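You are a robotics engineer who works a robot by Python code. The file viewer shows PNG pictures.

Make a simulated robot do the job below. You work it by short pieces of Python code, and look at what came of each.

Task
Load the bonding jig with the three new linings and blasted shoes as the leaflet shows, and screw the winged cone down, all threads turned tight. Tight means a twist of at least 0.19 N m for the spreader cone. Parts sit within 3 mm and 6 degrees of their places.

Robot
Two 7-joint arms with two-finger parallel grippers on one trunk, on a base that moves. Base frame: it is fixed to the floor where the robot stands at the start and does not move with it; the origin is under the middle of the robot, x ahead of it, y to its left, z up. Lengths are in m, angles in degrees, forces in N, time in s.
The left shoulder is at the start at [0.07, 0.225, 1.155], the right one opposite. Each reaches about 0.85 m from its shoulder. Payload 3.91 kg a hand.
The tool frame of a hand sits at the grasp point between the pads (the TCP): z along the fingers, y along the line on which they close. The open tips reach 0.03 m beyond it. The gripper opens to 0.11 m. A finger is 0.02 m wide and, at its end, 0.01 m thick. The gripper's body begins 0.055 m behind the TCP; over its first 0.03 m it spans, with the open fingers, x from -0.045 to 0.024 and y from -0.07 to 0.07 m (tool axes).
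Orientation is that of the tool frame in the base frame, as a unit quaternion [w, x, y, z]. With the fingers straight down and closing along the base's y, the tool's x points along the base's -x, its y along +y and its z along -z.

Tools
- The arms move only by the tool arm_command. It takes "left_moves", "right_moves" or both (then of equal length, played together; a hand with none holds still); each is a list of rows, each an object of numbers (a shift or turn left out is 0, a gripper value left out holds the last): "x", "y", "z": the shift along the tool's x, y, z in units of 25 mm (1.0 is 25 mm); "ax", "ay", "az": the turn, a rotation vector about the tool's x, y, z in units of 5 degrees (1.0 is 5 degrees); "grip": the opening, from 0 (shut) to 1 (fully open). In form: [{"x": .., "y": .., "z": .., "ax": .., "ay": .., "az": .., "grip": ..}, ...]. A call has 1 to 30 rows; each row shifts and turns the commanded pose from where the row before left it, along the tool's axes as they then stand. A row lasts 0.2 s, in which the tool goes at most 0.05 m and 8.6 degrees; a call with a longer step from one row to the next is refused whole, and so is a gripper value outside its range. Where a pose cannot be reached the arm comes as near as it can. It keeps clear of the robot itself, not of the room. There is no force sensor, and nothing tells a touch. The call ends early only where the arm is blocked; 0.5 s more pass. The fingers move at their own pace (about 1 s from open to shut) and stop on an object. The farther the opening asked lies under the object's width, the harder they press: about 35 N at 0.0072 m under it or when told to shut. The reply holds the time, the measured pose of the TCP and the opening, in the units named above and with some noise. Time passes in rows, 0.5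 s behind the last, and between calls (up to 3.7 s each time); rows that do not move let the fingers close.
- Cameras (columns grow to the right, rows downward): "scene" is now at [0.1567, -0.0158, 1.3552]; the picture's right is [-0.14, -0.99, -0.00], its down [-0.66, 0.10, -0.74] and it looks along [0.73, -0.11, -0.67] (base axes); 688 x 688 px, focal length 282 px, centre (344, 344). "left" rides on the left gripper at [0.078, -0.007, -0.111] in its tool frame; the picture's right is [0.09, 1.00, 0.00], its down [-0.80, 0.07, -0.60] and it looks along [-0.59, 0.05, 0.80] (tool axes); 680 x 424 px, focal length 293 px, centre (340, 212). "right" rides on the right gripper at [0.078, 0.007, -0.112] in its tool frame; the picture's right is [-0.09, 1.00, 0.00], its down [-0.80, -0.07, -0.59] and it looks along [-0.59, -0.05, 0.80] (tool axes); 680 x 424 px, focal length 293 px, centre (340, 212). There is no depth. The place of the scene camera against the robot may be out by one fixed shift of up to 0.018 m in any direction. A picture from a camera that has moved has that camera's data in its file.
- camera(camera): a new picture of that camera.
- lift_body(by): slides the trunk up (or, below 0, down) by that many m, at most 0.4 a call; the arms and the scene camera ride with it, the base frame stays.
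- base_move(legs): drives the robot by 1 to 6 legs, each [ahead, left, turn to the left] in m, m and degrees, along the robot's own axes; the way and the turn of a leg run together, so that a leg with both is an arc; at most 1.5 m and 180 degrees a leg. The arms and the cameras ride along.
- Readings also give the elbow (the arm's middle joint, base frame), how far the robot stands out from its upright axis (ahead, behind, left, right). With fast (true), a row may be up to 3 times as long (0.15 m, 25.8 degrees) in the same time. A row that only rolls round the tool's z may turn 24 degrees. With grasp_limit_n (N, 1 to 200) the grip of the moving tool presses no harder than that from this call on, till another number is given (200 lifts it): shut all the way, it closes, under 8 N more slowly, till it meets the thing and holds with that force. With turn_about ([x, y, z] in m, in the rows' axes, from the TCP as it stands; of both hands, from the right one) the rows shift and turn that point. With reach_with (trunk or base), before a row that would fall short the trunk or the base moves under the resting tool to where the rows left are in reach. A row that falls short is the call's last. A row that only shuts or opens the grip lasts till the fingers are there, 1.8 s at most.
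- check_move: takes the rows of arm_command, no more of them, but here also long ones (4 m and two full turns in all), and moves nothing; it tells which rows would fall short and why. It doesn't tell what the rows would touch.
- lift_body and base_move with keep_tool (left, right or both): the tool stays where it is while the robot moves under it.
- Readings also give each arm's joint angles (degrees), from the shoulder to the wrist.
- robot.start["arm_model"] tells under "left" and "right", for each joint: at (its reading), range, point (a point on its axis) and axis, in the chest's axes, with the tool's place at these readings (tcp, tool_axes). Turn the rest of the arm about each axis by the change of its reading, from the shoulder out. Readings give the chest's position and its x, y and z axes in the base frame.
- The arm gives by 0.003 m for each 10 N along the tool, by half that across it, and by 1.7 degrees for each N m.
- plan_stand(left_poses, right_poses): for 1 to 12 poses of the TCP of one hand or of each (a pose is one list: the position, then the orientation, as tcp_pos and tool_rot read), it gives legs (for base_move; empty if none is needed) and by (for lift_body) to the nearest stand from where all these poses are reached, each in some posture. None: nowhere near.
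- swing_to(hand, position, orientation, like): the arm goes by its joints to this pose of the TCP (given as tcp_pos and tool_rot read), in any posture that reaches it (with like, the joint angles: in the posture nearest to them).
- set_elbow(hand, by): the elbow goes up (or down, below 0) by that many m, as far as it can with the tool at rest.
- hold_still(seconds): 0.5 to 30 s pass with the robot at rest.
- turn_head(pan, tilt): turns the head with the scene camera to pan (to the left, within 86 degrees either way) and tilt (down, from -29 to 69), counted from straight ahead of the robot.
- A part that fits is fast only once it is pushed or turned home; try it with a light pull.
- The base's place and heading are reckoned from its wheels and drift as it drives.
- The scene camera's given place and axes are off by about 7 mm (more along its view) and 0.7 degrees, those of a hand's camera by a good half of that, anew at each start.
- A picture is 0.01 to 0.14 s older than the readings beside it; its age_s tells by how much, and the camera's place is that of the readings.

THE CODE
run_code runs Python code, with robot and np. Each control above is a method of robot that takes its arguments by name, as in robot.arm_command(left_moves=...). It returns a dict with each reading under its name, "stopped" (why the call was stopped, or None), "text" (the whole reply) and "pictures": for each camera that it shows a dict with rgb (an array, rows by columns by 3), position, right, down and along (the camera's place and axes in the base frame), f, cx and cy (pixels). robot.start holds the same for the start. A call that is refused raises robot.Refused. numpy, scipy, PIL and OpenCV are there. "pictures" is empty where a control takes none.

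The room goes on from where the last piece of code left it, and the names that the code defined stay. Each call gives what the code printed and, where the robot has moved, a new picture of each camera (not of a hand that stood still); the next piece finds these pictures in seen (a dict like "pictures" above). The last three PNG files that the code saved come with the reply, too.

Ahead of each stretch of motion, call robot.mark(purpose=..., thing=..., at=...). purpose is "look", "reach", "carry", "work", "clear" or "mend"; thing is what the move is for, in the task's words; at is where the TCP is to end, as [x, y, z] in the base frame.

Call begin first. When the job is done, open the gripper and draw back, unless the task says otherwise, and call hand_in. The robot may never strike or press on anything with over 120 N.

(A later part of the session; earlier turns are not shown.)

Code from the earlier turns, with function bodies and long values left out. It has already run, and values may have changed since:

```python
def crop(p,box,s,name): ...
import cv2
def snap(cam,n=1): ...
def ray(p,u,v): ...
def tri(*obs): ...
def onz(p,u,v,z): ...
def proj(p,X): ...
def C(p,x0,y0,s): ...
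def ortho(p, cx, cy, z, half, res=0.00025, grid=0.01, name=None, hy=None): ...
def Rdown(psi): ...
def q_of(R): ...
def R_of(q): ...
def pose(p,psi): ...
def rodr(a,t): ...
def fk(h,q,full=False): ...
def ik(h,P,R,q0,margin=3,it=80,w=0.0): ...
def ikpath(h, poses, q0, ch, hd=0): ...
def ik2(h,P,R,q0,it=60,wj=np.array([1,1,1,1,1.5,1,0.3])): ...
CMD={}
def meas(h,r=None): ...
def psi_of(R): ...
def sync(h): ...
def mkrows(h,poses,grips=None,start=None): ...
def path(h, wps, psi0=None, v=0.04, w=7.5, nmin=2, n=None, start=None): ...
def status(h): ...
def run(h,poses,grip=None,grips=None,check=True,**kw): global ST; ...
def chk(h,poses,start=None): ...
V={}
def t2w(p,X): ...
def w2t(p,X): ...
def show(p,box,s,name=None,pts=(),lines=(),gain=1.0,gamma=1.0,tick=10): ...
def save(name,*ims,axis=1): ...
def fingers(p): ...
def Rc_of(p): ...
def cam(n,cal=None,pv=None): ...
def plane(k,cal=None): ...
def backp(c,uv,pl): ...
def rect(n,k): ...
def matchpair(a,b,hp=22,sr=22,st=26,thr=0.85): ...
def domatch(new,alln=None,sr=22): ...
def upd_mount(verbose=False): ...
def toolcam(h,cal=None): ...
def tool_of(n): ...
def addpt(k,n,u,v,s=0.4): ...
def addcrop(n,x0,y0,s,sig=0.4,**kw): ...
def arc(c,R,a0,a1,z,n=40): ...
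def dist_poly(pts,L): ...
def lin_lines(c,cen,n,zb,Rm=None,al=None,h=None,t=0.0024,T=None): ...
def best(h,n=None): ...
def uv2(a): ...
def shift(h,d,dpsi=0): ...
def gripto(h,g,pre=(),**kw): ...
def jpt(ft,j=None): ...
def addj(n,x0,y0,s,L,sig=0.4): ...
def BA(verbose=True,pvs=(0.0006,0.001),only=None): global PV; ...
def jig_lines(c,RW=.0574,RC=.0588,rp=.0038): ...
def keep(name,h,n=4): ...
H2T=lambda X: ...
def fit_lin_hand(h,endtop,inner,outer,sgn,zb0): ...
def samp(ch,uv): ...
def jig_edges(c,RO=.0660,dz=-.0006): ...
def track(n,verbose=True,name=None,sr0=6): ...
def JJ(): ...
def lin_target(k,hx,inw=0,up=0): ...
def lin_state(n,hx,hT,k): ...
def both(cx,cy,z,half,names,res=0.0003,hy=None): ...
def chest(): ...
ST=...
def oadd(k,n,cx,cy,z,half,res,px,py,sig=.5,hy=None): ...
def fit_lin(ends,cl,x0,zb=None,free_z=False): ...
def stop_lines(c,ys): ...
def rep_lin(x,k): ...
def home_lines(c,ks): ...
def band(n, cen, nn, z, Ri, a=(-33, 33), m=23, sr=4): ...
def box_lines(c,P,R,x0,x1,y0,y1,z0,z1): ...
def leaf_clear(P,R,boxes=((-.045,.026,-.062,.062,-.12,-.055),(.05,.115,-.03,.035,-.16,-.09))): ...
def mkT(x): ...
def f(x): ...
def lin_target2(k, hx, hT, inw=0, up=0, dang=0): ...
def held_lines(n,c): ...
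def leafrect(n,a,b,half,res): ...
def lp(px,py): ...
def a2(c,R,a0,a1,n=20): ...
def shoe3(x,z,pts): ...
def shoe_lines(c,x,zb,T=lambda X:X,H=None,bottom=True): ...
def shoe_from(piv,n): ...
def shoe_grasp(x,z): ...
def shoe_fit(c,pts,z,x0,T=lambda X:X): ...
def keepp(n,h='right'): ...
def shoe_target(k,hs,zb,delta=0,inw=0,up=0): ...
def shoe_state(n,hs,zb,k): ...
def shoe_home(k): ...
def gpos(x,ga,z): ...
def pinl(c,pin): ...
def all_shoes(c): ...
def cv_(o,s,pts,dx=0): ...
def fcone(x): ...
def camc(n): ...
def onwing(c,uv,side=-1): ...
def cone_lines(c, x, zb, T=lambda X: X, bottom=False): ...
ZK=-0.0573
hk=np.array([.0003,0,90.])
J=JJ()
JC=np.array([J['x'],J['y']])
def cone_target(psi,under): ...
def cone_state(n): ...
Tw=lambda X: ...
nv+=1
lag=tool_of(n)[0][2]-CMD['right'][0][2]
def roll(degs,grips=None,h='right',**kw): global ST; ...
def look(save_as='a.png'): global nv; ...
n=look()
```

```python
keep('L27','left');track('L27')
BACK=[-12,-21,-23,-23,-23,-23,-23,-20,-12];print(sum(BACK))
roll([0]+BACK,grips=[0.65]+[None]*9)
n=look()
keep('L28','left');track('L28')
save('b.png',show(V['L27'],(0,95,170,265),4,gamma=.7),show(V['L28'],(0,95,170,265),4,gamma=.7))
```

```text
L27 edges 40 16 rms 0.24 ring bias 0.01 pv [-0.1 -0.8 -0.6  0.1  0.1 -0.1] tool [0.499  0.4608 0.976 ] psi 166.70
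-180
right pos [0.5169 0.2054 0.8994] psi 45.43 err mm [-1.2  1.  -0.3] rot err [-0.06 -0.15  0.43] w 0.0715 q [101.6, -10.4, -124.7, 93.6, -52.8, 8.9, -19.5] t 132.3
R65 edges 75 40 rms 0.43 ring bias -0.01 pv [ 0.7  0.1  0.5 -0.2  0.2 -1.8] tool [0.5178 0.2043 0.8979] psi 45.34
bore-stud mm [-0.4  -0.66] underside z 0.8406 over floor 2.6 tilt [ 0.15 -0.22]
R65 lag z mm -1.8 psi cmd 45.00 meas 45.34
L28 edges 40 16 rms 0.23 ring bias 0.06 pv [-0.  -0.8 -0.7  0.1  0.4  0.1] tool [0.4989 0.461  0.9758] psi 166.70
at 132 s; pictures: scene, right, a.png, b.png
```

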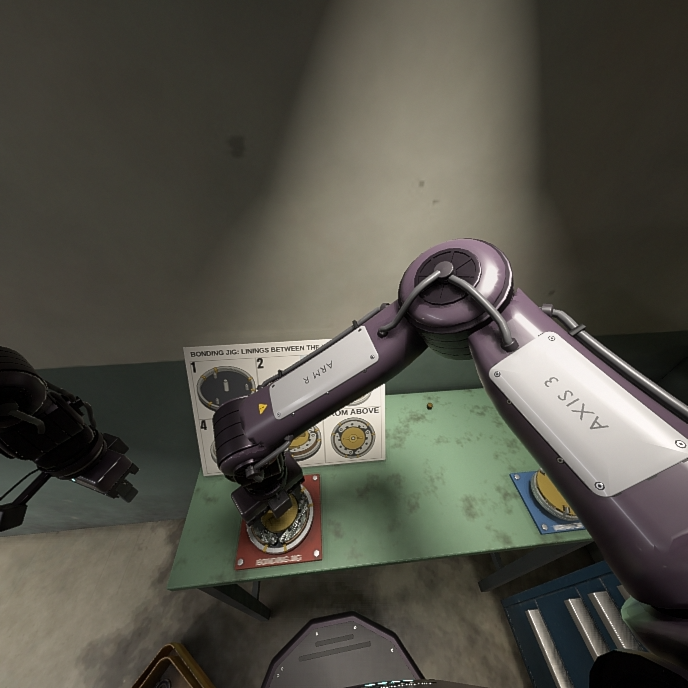

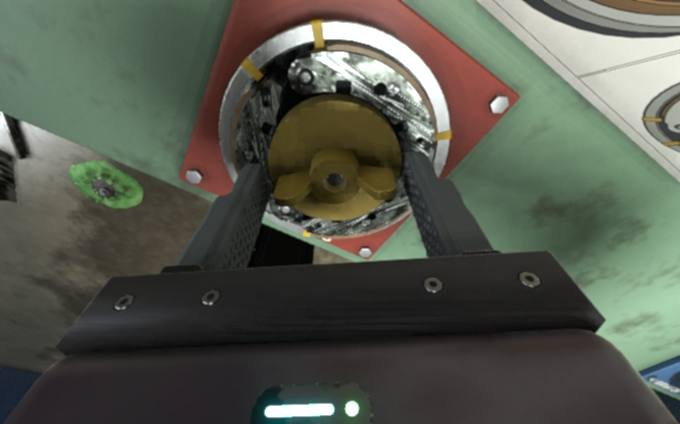

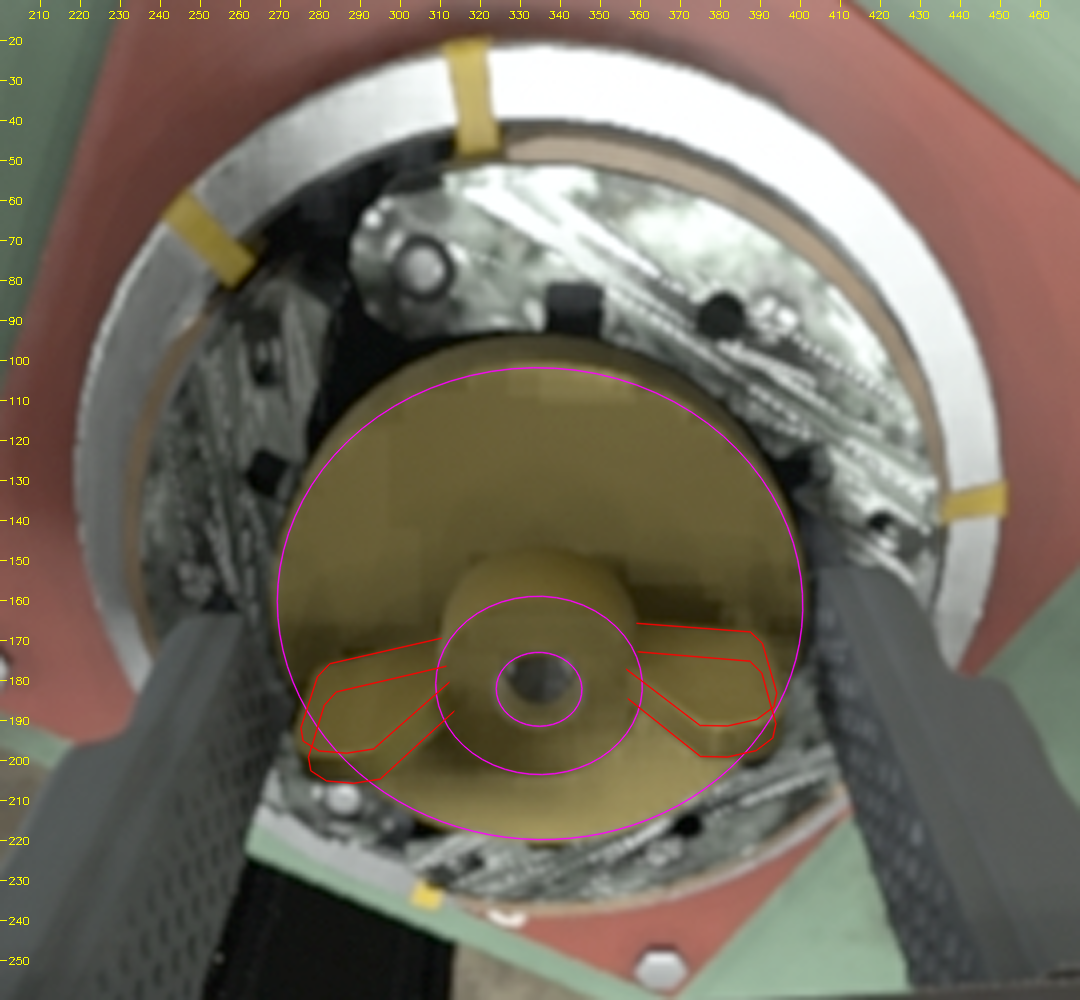

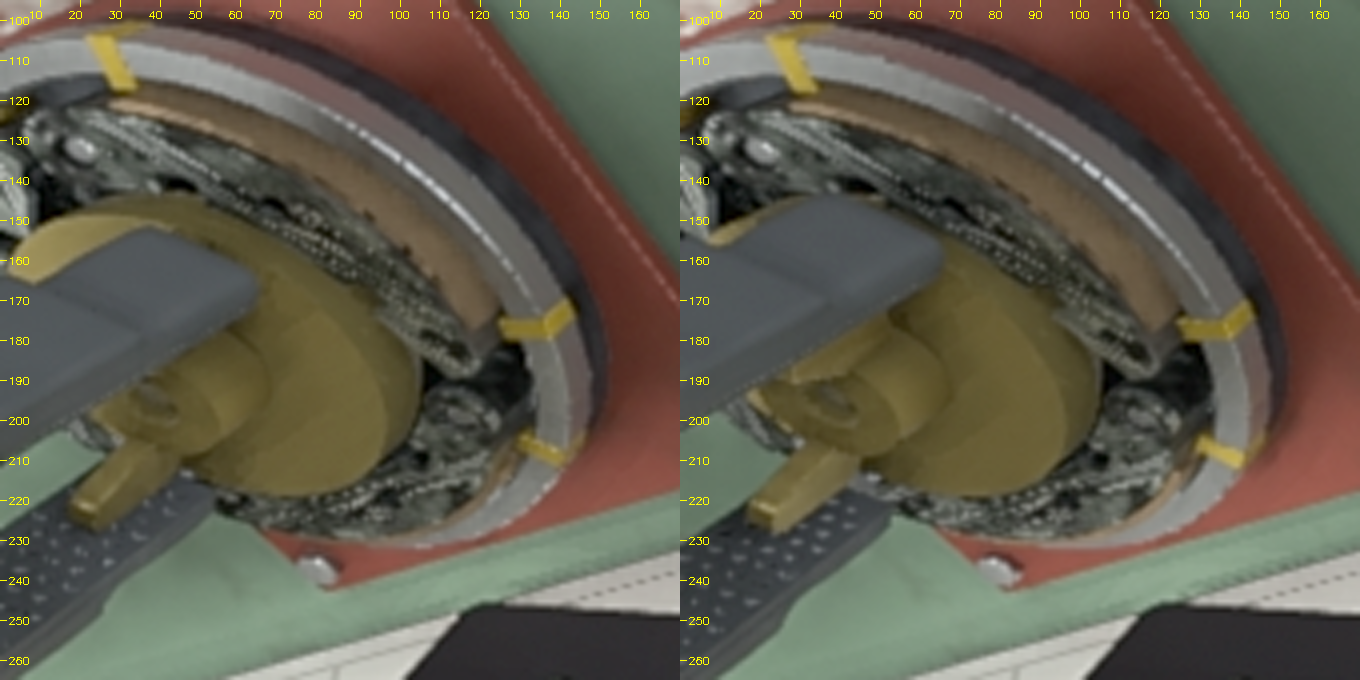

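```python
def cone_h(n,ref='L28'):
    # height of the cone's underside over the jig floor, from the far rim of the disc in the (still) left camera
    c=cam(ref);im=cv2.GaussianBlur(V[n]['rgb'].astype(np.float32),(0,0),0.7);Y=(im[...,0]+im[...,1]-2*im[...,2])/(im.sum(2)+30)
    hs_=np.arange(-.003,.009,.00005);sc=[]
    for h_ in hs_:
        a=proj(c,arc(JC,.0354-.0007,-28,22,J['zf']+h_+.0212,40));b=proj(c,arc(JC,.0354+.0007,-28,22,J['zf']+h_+.0212,40))
        sc.append((samp(Y,a)-samp(Y,b)).mean())
    h_=hs_[np.argmax(sc)];print(n,'cone height %.2f mm'%(h_*1000),'score %.3f'%max(sc));return h_
cone_h('L27');cone_h('L28')
def stroke(degs,push=.0008,grip=0.0,**kw):
    global ST
    rows=[{'grip':grip}] if grip is not None else []
    for i,d in enumerate(degs):
        rows.append({'az':d/5,'z':push/.025} if i==0 and push else {'az':d/5})
    ST=robot.arm_command(right_moves=rows,**kw)
    P,R=CMD['right'];CMD['right']=(P+R[:,2]*push,R@rodr([0,0,1],np.radians(sum(degs))))
    if ST['stopped']:print('STOPPED',ST['stopped'])
    status('right')
FWD=[8,19,23,23,23,23,22,17,13,9];print(sum(FWD))
stroke(FWD,grasp_limit_n=18)
n=look()
keep('L29','left');h=cone_h('L29')
save('b.png',show(V['L29'],(0,95,170,265),5,gamma=.7,lines=cone_lines(cam('L28'),np.r_[JC,135],J['zf']+h)))
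```

```text
L27 cone height 5.55 mm score 0.086
L28 cone height 5.55 mm score 0.096
180
right pos [0.519  0.2059 0.8987] psi -135.44 err mm [ 0.9  1.5 -0.2] rot err [-0.02 -0.26 -0.44] w 0.0577 q [82.2, -1.7, -104.7, 88.8, -75.2, -8.0, 148.3] t 135.7
R66 edges 76 34 rms 0.63 ring bias 0.21 pv [-0.7  0.8 -0.7 -0.1 -0.3  1.4] tool [0.519  0.2057 0.8979] psi -135.29
bore-stud mm [0.5  0.73] underside z 0.8406 over floor 2.5 tilt [0.28 0.23]
R66 lag z mm -1.0 psi cmd -135.00 meas -135.29
L29 cone height 4.30 mm score 0.097
at 136 s; pictures: scene, right, a.png, b.png
```

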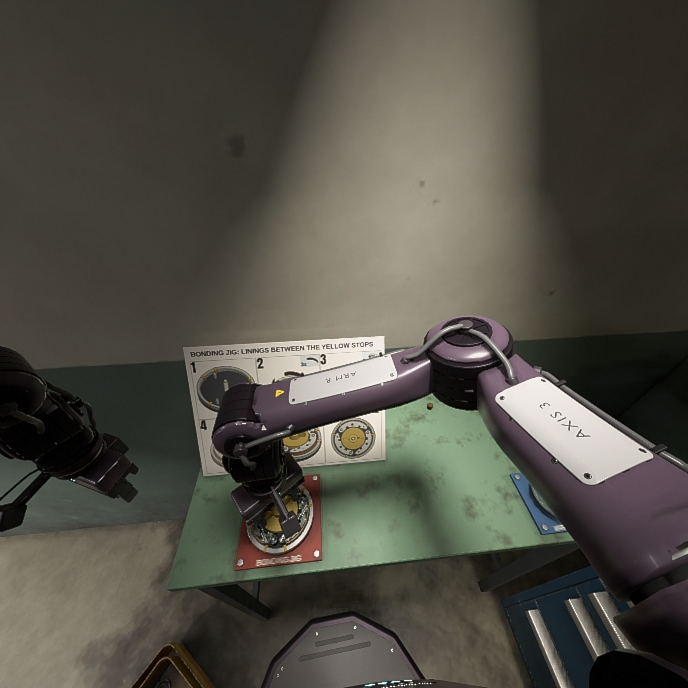

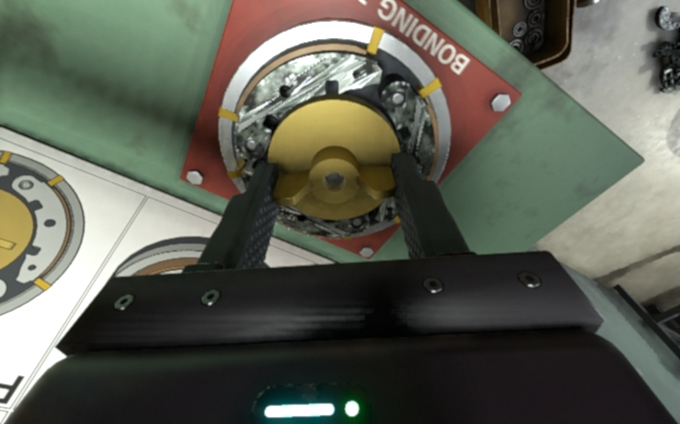

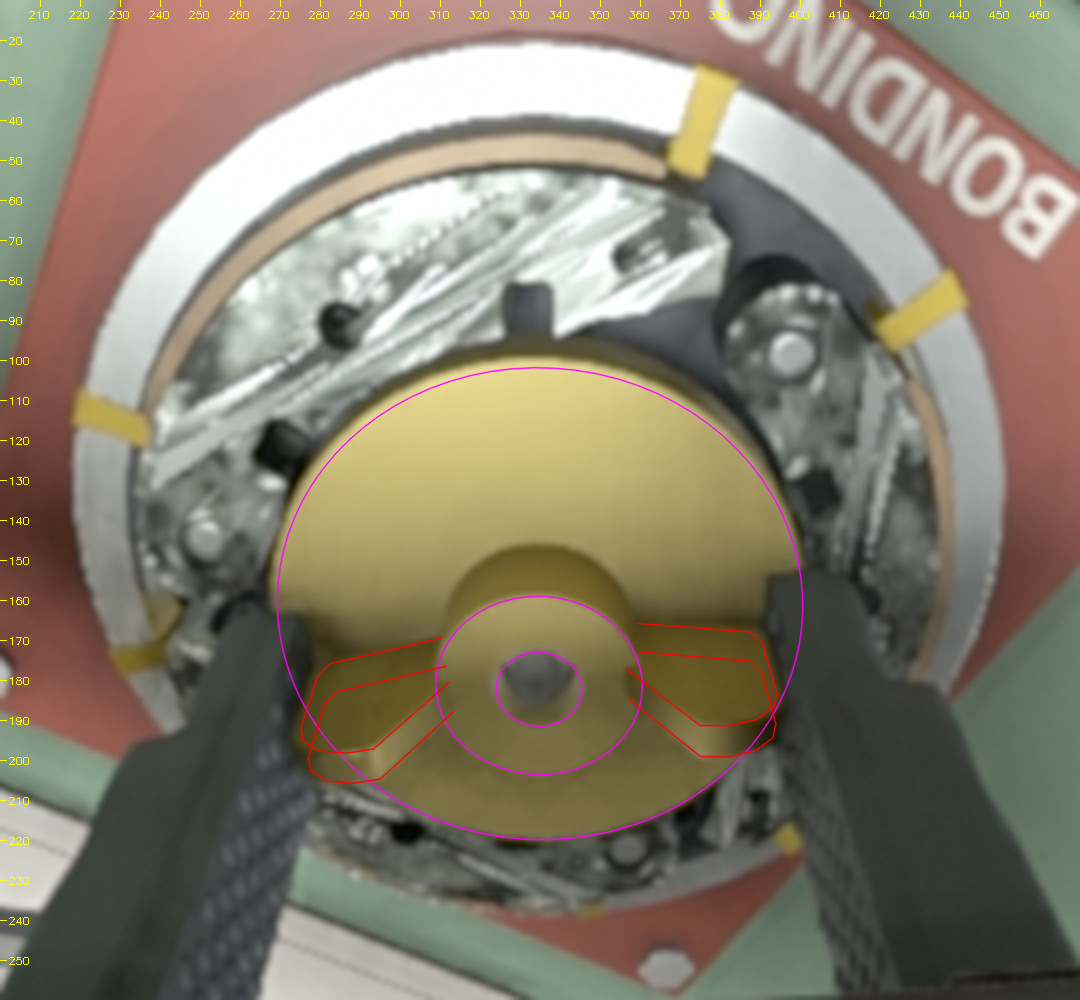

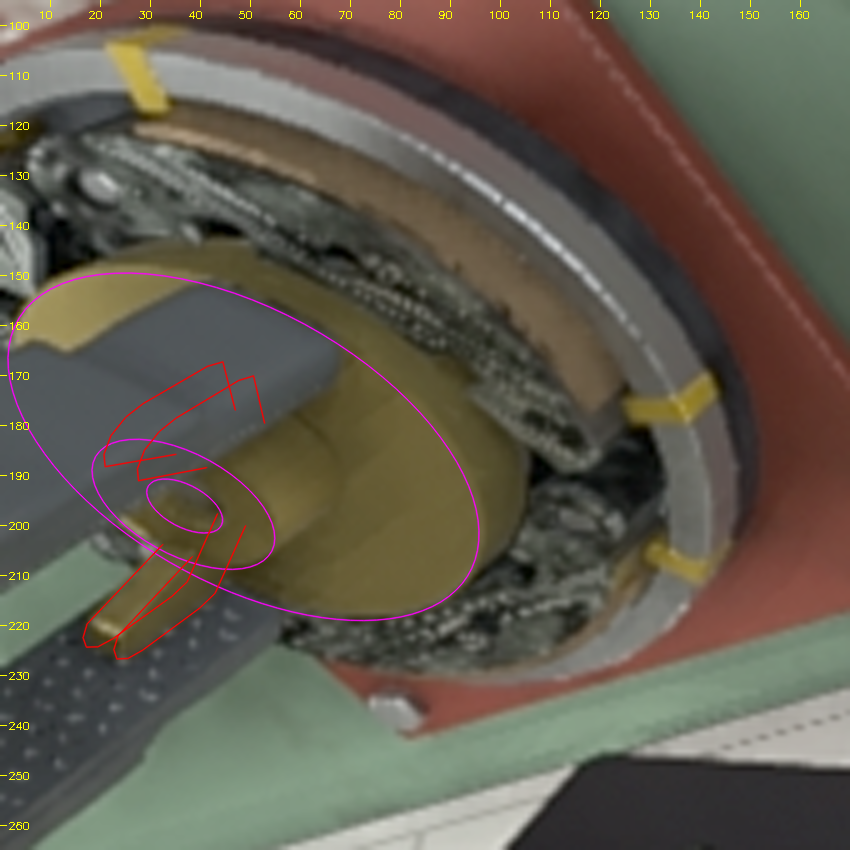

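```python
def cycle(fwd,back=BACK,push=.0008,grip=.49,**kw):
    global ST
    rows=[{'grip':.64}]+[{'az':d/5} for d in back]+[{'grip':grip}]
    for i,d in enumerate(fwd):
        rows.append({'az':d/5,'z':push/.025} if i==0 and push else {'az':d/5})
    ST=robot.arm_command(right_moves=rows,**kw)
    P,R=CMD['right'];CMD['right']=(P+R[:,2]*push,R@rodr([0,0,1],np.radians(sum(fwd)+sum(back))))
    if ST['stopped']:print('STOPPED',ST['stopped'])
    status('right')
nl=30
def lookl(ang=135):
    global nl
    n='L%d'%nl;nl+=1
    keep(n,'left');h=cone_h(n)
    save('b.png',show(V[n],(0,95,170,265),5,gamma=.7,lines=cone_lines(cam('L28'),np.r_[JC,ang],J['zf']+h)))
cycle(FWD,grasp_limit_n=18)
n=look();lookl()
```

```text
right pos [0.5185 0.2054 0.8989] psi -135.18 err mm [0.4 1.  0.8] rot err [ 0.04 -0.11 -0.18] w 0.0577 q [83.9, -2.0, -106.2, 89.4, -73.8, -6.2, 149.0] t 141.7
R67 edges 76 34 rms 0.58 ring bias 0.04 pv [ 0.2  0.2 -0.4  0.3 -0.3 -0.2] tool [0.5185 0.2054 0.8978] psi -135.15
bore-stud mm [-0.13  0.24] underside z 0.8405 over floor 2.4 tilt [0.1  0.02]
R67 lag z mm -0.3 psi cmd -135.00 meas -135.15
L30 cone height 4.00 mm score 0.096
at 142 s; pictures: scene, a.png, b.png
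```

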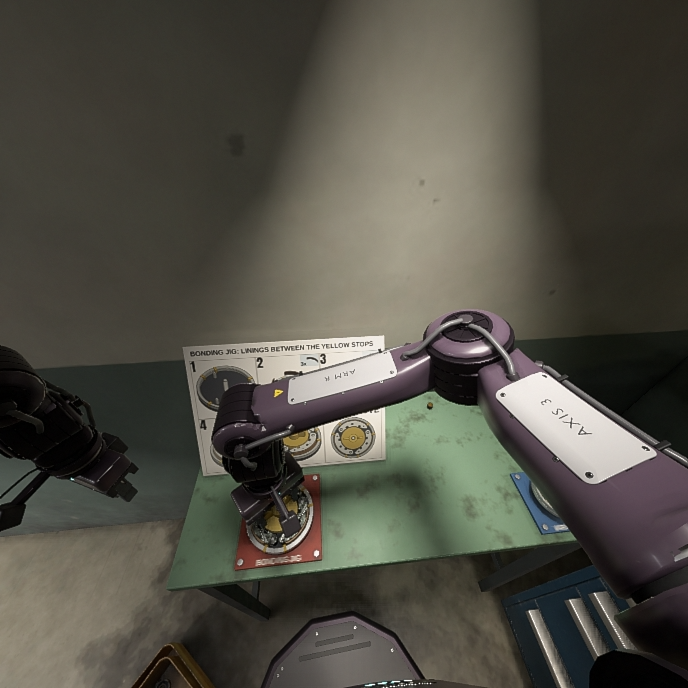

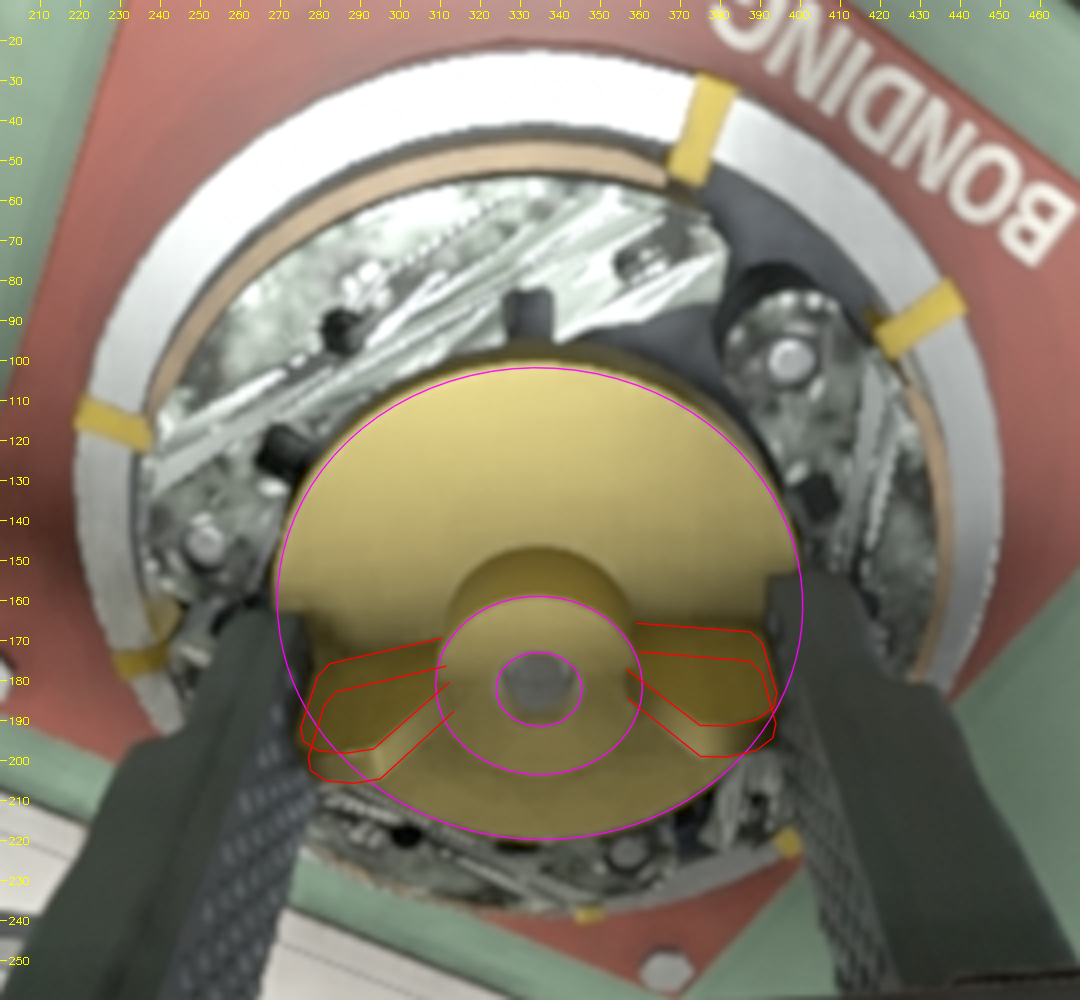

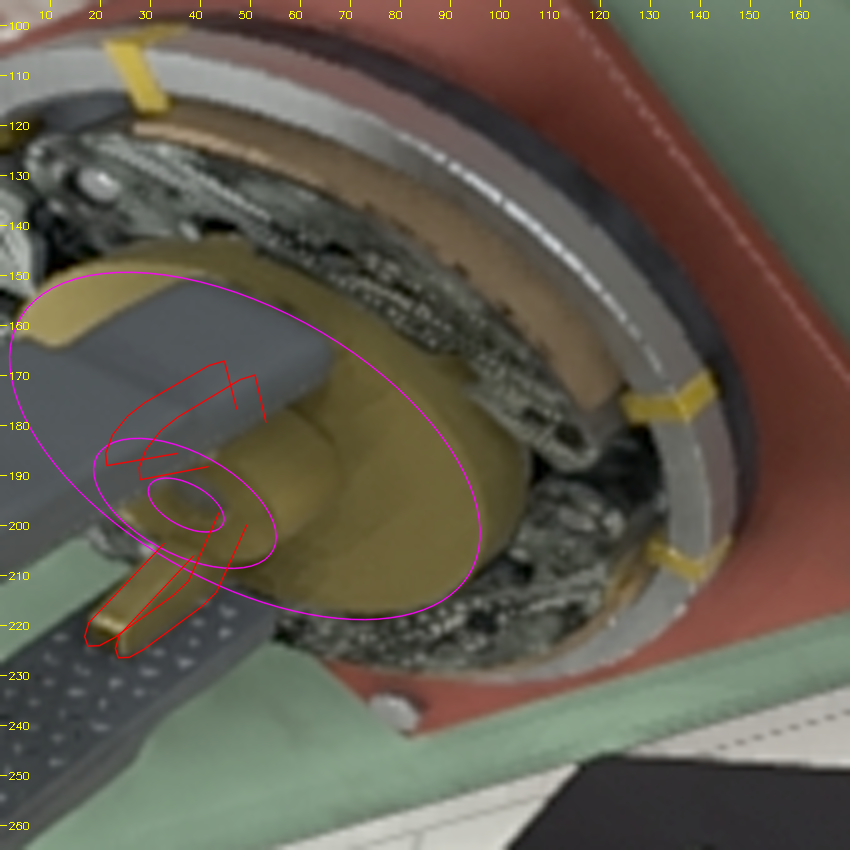

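```python
cycle(FWD,grasp_limit_n=18)
n=look();lookl()
save('c.png',*[show(V[m],(310,160,360,205),6,gamma=.7,tick=5) for m in ('R64','R66','R67',n)])
```

```text
right pos [0.5179 0.2049 0.8971] psi -135.33 err mm [-0.2  0.5 -0.2] rot err [-0.06 -0.15 -0.33] w 0.0577 q [81.2, -1.8, -104.3, 88.1, -75.6, -8.6, 147.5] t 148.1
R68 edges 77 33 rms 0.53 ring bias 0.12 pv [-0.1  1.5  0.6  0.7 -0.6 -0.3] tool [0.5187 0.2055 0.896 ] psi -135.28
bore-stud mm [-0.01  0.25] underside z 0.8387 over floor 0.6 tilt [ 0.03 -0.05]
R68 lag z mm -1.3 psi cmd -135.00 meas -135.28
L31 cone height 3.20 mm score 0.097
at 148 s; pictures: scene, a.png, b.png, c.png
```

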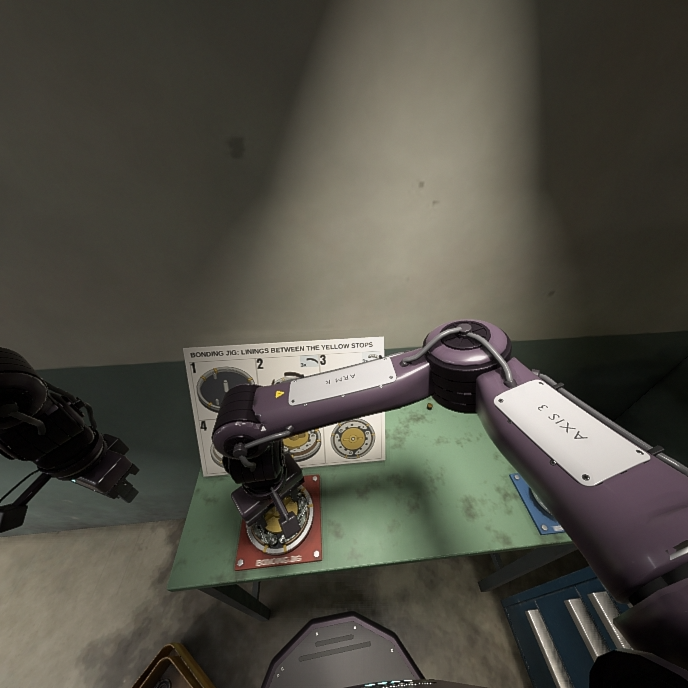

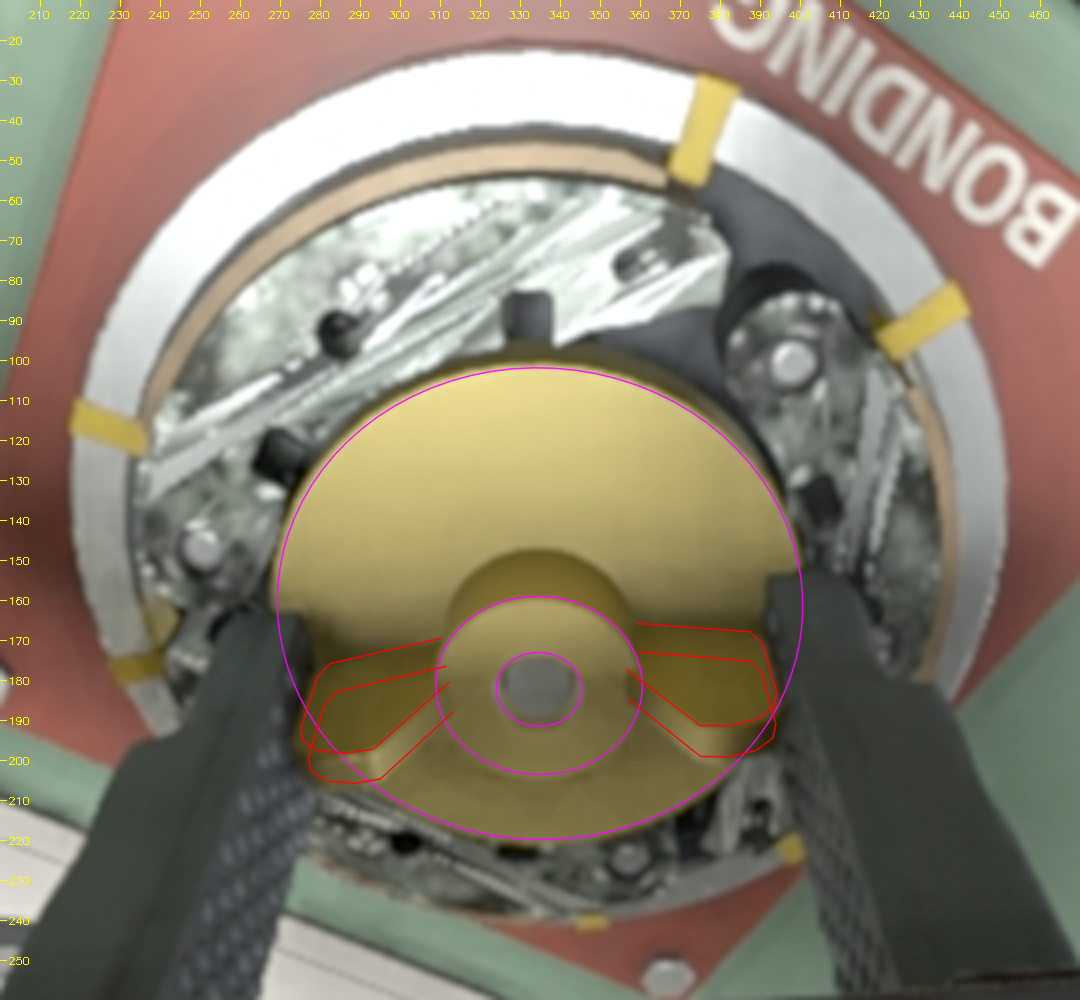

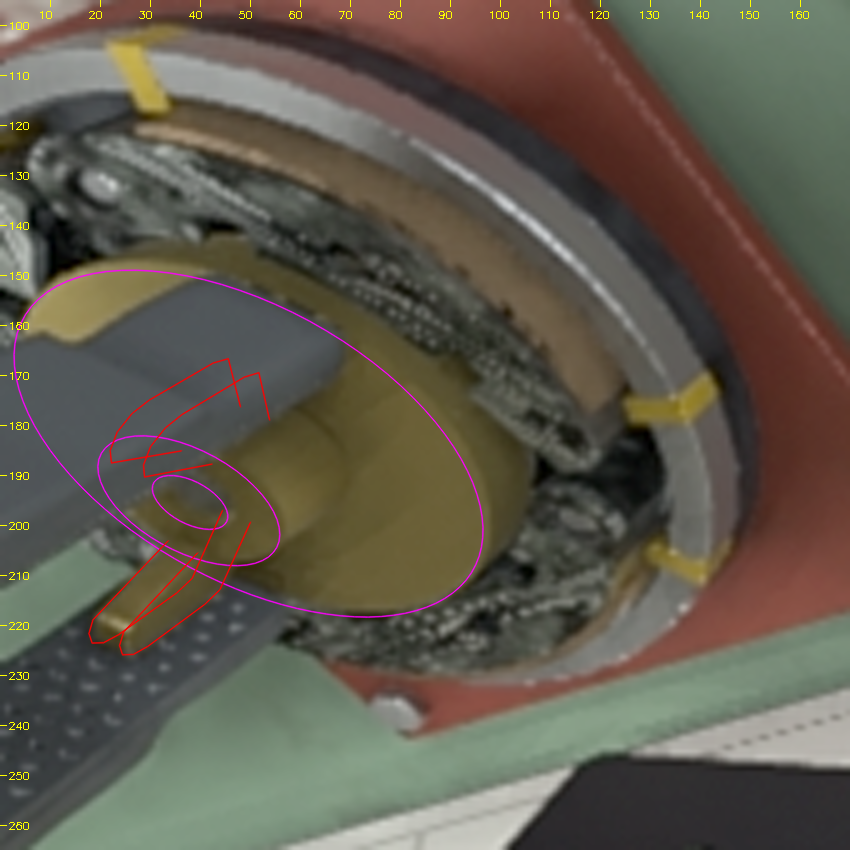

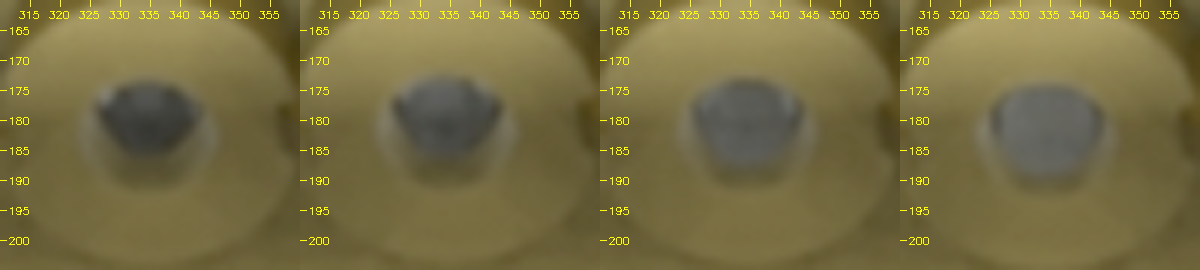

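```python
O,e1,e2=plane('F');E0=np.array([0.6563,-0.0133,0.8253]);print(O,e1,e2)
def rect(n,a0,a1,b0,b1,res=.0001):
    A,B_=np.meshgrid(np.arange(a1,a0,-res),np.arange(b1,b0,-res))
    X=E0+A.reshape(-1,1)*e1+B_.reshape(-1,1)*e2
    uv=proj(cam(n),X).reshape(A.shape+(2,)).astype(np.float32)-.5
    return cv2.remap(V[n]['rgb'],uv[...,0],uv[...,1],cv2.INTER_CUBIC)
# where is the hub of the finished picture
o,d=ray(cam('R35'),566,259);nrm=np.cross(e1,e2);X=o+d*((E0-o)@nrm)/(d@nrm);a,b=(X-E0)@e1,(X-E0)@e2;print(a,b)
cands=[]
for m in V:
    if m[0]=='S':continue
    c=cam(m);uv=proj(c,X[None])[0];dist=np.linalg.norm(X-c['position'])
    if 10<uv[0]<670 and 10<uv[1]<255 and (X-c['position'])@c['along']>0: cands.append((round(dist,3),m,uv.round()))
print(sorted(cands)[:14])
save('a.png',*[rect(m,a-.045,a+.045,b-.045,b+.04,.00015) for _,m,_ in sorted(cands)[:2]])
```

```text
[0.6235 0.2    0.83  ] [0.4922 0.082  0.8666] [-0.1644  0.9864  0.    ]
0.08852410583299711 0.20995769769900602
[(np.float64(0.145), 'R14', array([ 94., 238.])), (np.float64(0.145), 'R15', array([ 94., 237.])), (np.float64(0.147), 'R13', array([ 89., 239.])), (np.float64(0.148), 'R11', array([ 89., 242.])), (np.float64(0.148), 'R12', array([ 91., 242.])), (np.float64(0.165), 'R33', array([563., 245.])), (np.float64(0.167), 'R10', array([139., 196.])), (np.float64(0.169), 'R32', array([558., 233.])), (np.float64(0.171), 'R31', array([552., 226.])), (np.float64(0.174), 'L6', array([518., 246.])), (np.float64(0.177), 'R30', array([537., 226.])), (np.float64(0.463), 'L0', array([387., 199.])), (np.float64(0.52), 'L1', array([297.,  62.])), (np.float64(0.569), 'R1', array([522., 139.]))]
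at 148 s; pictures: a.png
```

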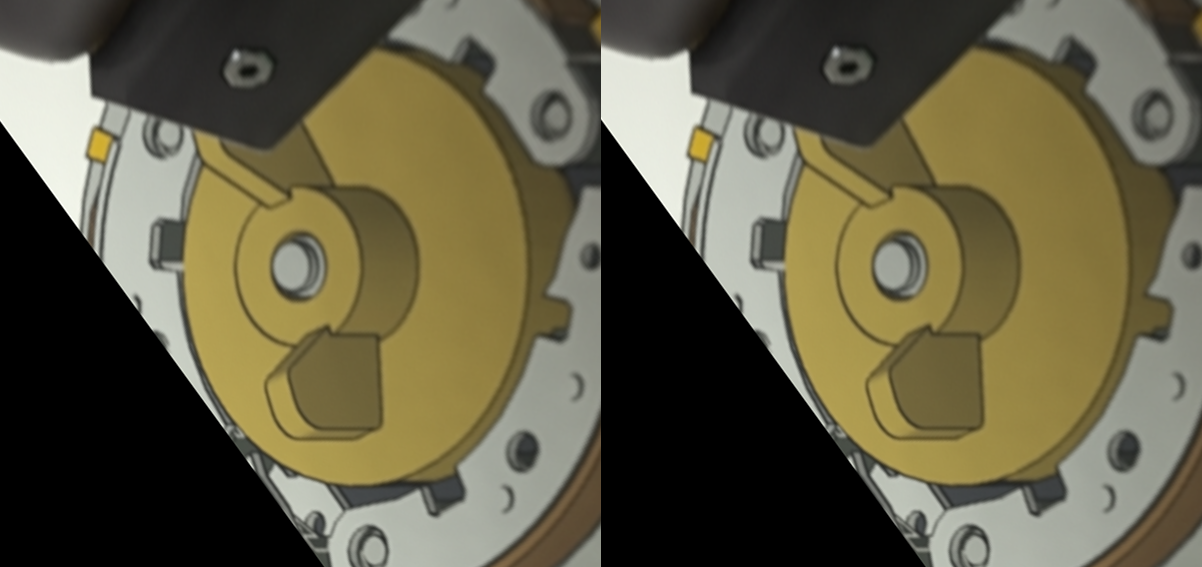

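```python
cycle(FWD,grasp_limit_n=18)
n=look();lookl()
save('c.png',*[show(V[m],(310,160,360,205),6,gamma=.7,tick=5) for m in ('R66','R67','R68',n)])
```

```text
right pos [0.5178 0.2047 0.8967] psi -135.44 err mm [-0.3  0.3  0.2] rot err [ 0.04 -0.11 -0.44] w 0.0577 q [81.5, -1.8, -104.6, 88.3, -75.3, -8.4, 147.9] t 154.3
R69 edges 75 32 rms 0.55 ring bias 0.04 pv [-1.1  0.9 -0.1  0.2 -0.2  0.5] tool [0.5186 0.2053 0.8953] psi -135.35
bore-stud mm [-0.06  0.22] underside z 0.8380 over floor -0.1 tilt [0.15 0.08]
R69 lag z mm -1.2 psi cmd -135.00 meas -135.35
L32 cone height 3.00 mm score 0.091
at 154 s; pictures: scene, a.png, b.png, c.png
```

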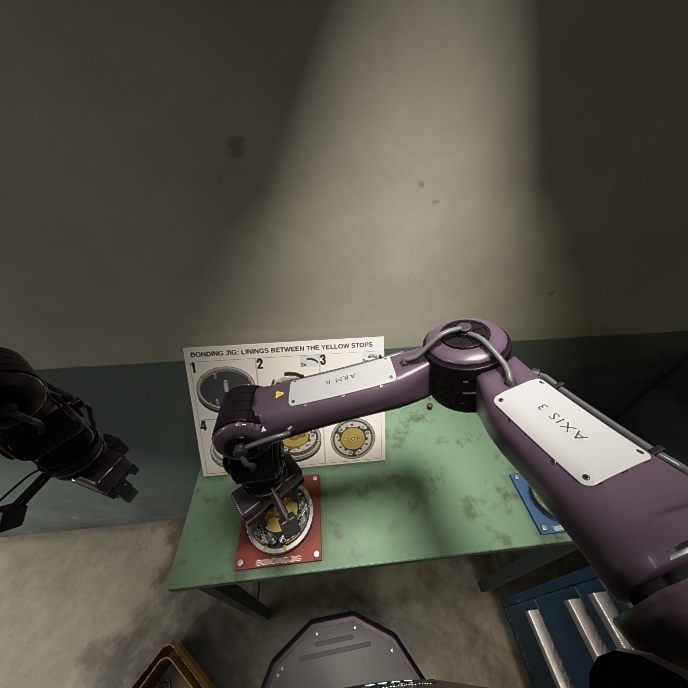

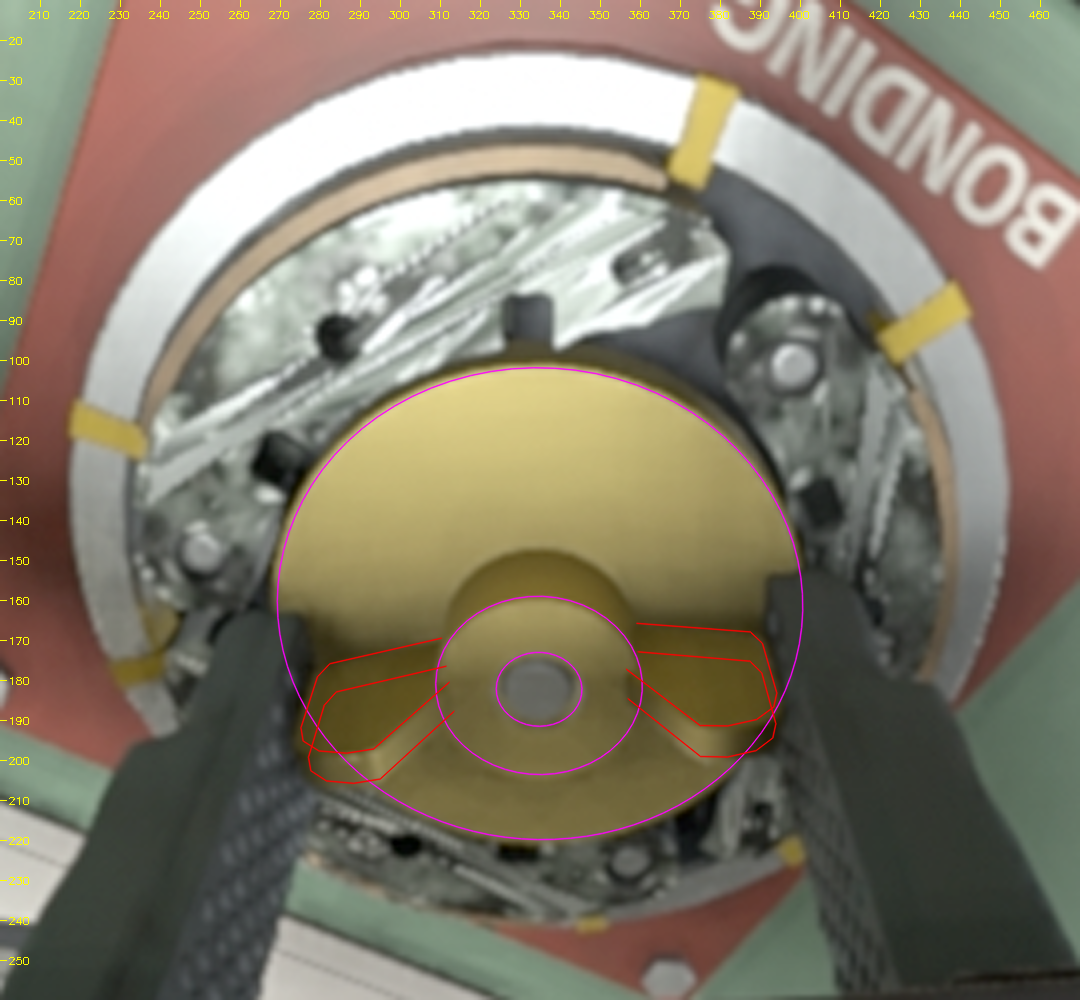

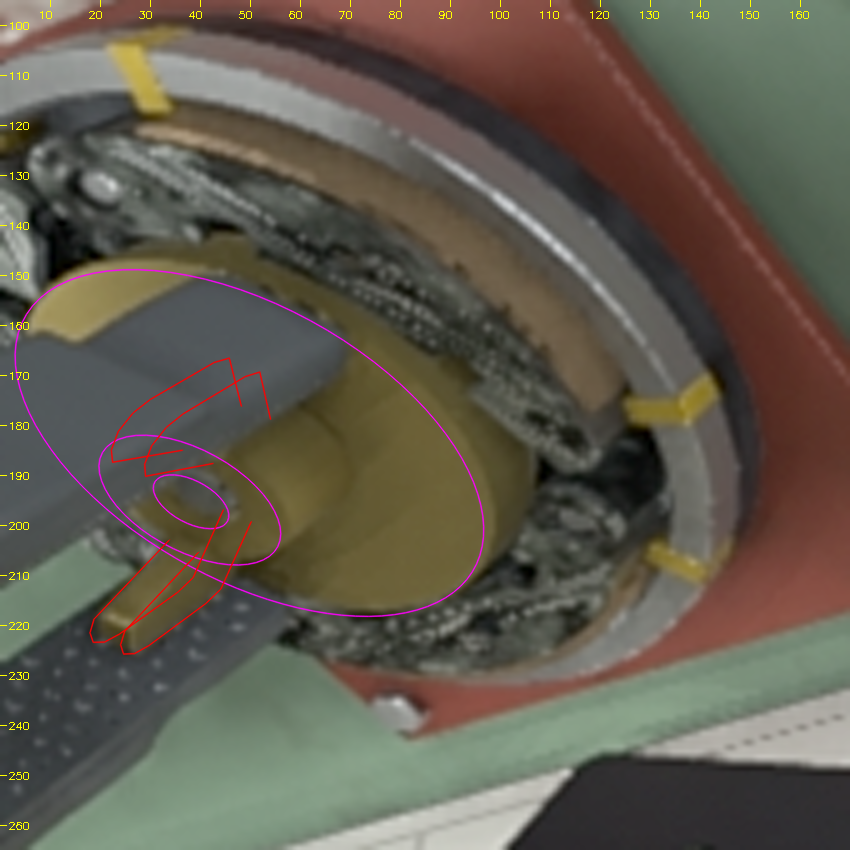

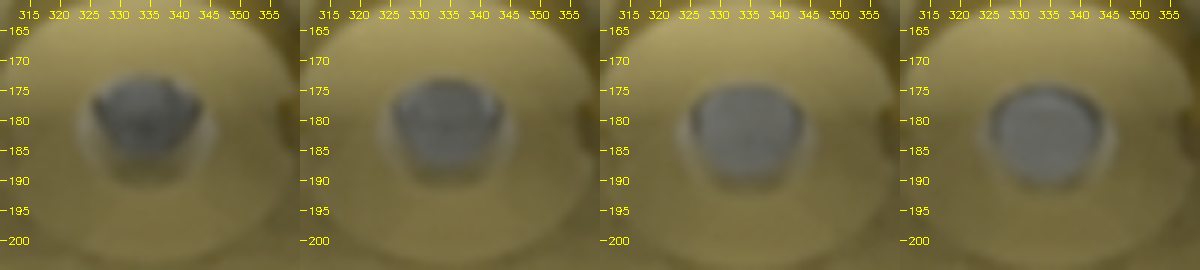

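```python
cycle(FWD,grasp_limit_n=18)
n=look();lookl()
save('c.png',*[show(V[m],(310,160,360,205),6,gamma=.7,tick=5) for m in ('R67','R68','R69',n)])
```

```text
right pos [0.5179 0.2048 0.8966] psi -135.08 err mm [-0.2  0.4  0.9] rot err [ 0.3  -0.12 -0.08] w 0.0577 q [82.3, -1.9, -106.0, 88.6, -73.8, -7.8, 148.0] t 160.7
R70 edges 76 33 rms 0.56 ring bias -0.02 pv [-0.5  0.1  1.7  0.7 -0.6  0. ] tool [0.5188 0.2055 0.8952] psi -135.08
bore-stud mm [0.17 0.49] underside z 0.8379 over floor -0.2 tilt [0.13 0.18]
R70 lag z mm -0.5 psi cmd -135.00 meas -135.08
L33 cone height 2.55 mm score 0.091
at 161 s; pictures: scene, a.png, b.png, c.png
```

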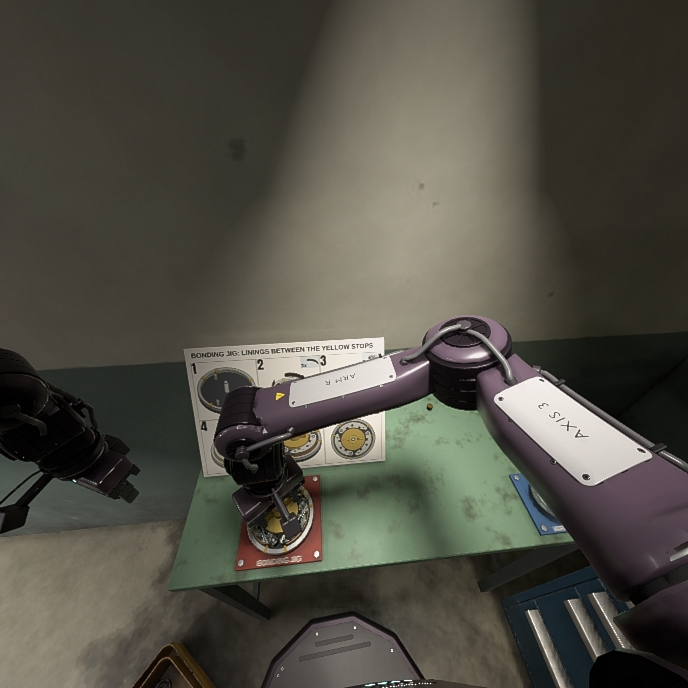

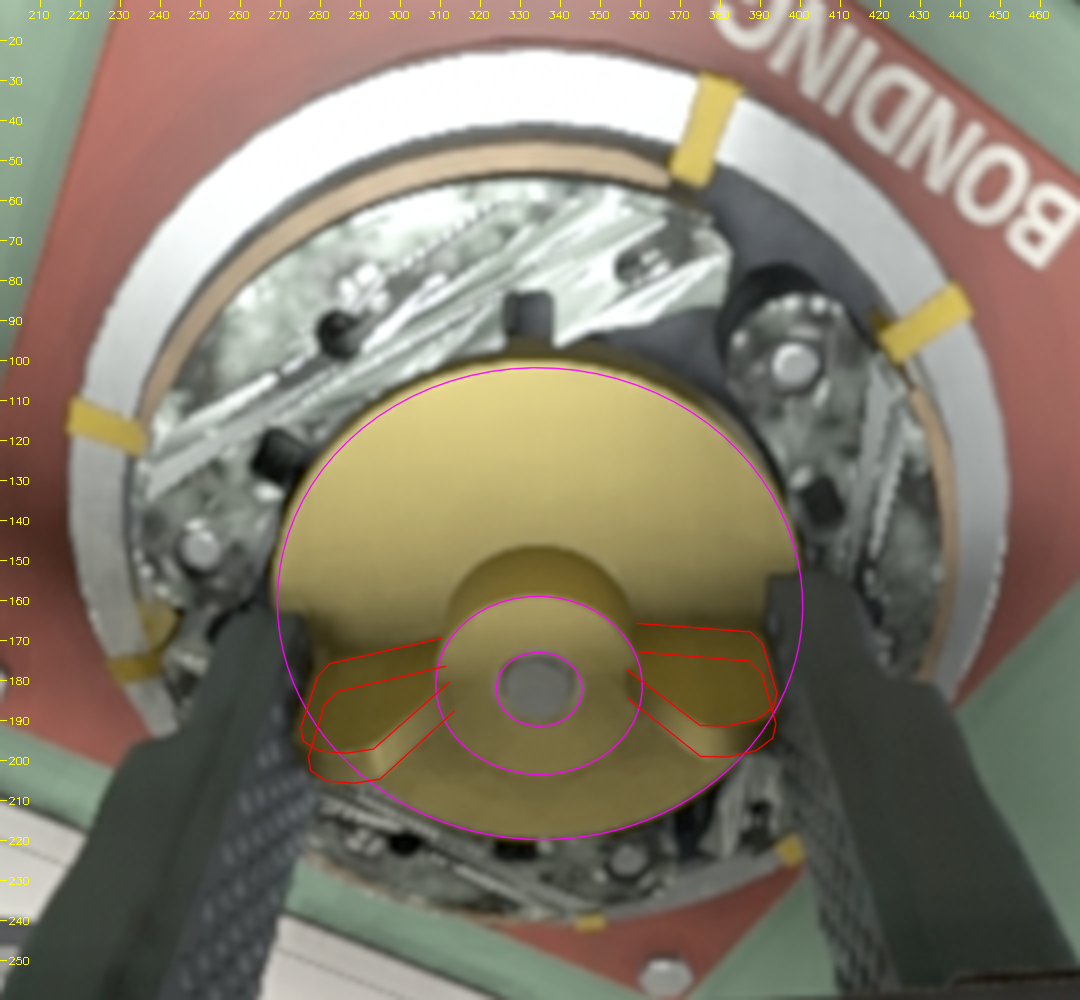

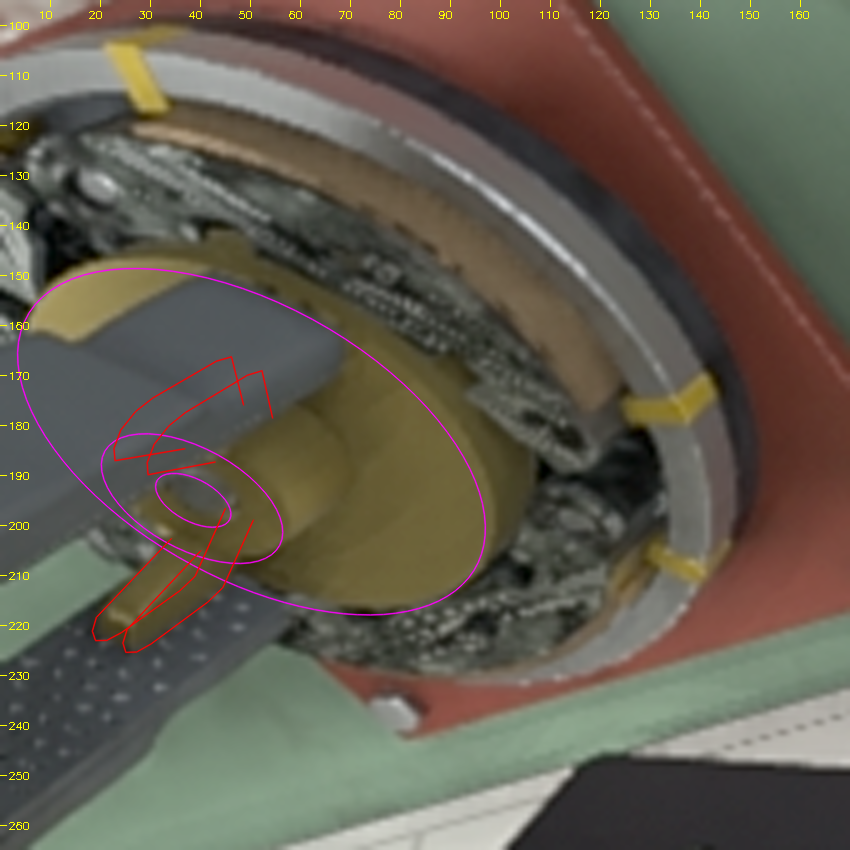

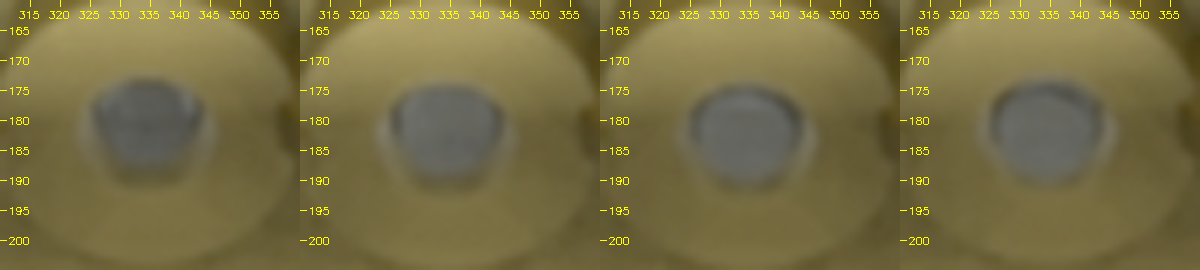

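```python
Q1=[8,18,20,19,15,10];print(sum(Q1))
def wing_slip(n):
    # turn of the wings against the hand, from the dark wing faces (template R69)
    a=cv2.GaussianBlur(V[n]['rgb'].astype(np.float32),(0,0),.8);Y=(a[...,0]+a[...,1]-2*a[...,2])/(a.sum(2)+30)
    t=toolcam('right');best_=[]
    for ang in np.arange(-60,60.1,.5):
        s_=0
        for o in(0,180):
            pts=np.array([(r,z) for r in(.017,.020,.023,.026) for z in (.030,.034,.038,.042) if z<.0358+(r-.011)*1.7-.003])
            X=np.c_[np.outer(pts[:,0],uv2(90+ang+o))+[.00215,0],ZK+.001+pts[:,1]]
            s_+=samp(Y,proj(t,H2T(X))).mean()
        best_.append(s_)
    return np.arange(-60,60.1,.5)[np.argmax(best_)]
cycle(Q1,grasp_limit_n=18)
n=look();lookl(45)
```

```text
90
right pos [0.5183 0.2045 0.8956] psi -45.18 err mm [0.2 0.1 0.7] rot err [-0.09 -0.21 -0.18] w 0.0577 q [87.3, -3.7, -110.7, 89.8, -69.4, -3.0, 61.2] t 166.3
R71 edges 66 34 rms 0.37 ring bias 0.17 pv [ 0.5 -0.3  0.3 -0.1 -0.1 -0.2] tool [0.5182 0.205  0.8954] psi -45.22
bore-stud mm [ 0.03 -0.3 ] underside z 0.8381 over floor 0.0 tilt [ 0.19 -0.08]
R71 lag z mm 0.5 psi cmd -45.00 meas -45.22
L34 cone height 4.25 mm score 0.019
at 166 s; pictures: scene, right, a.png, b.png
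```

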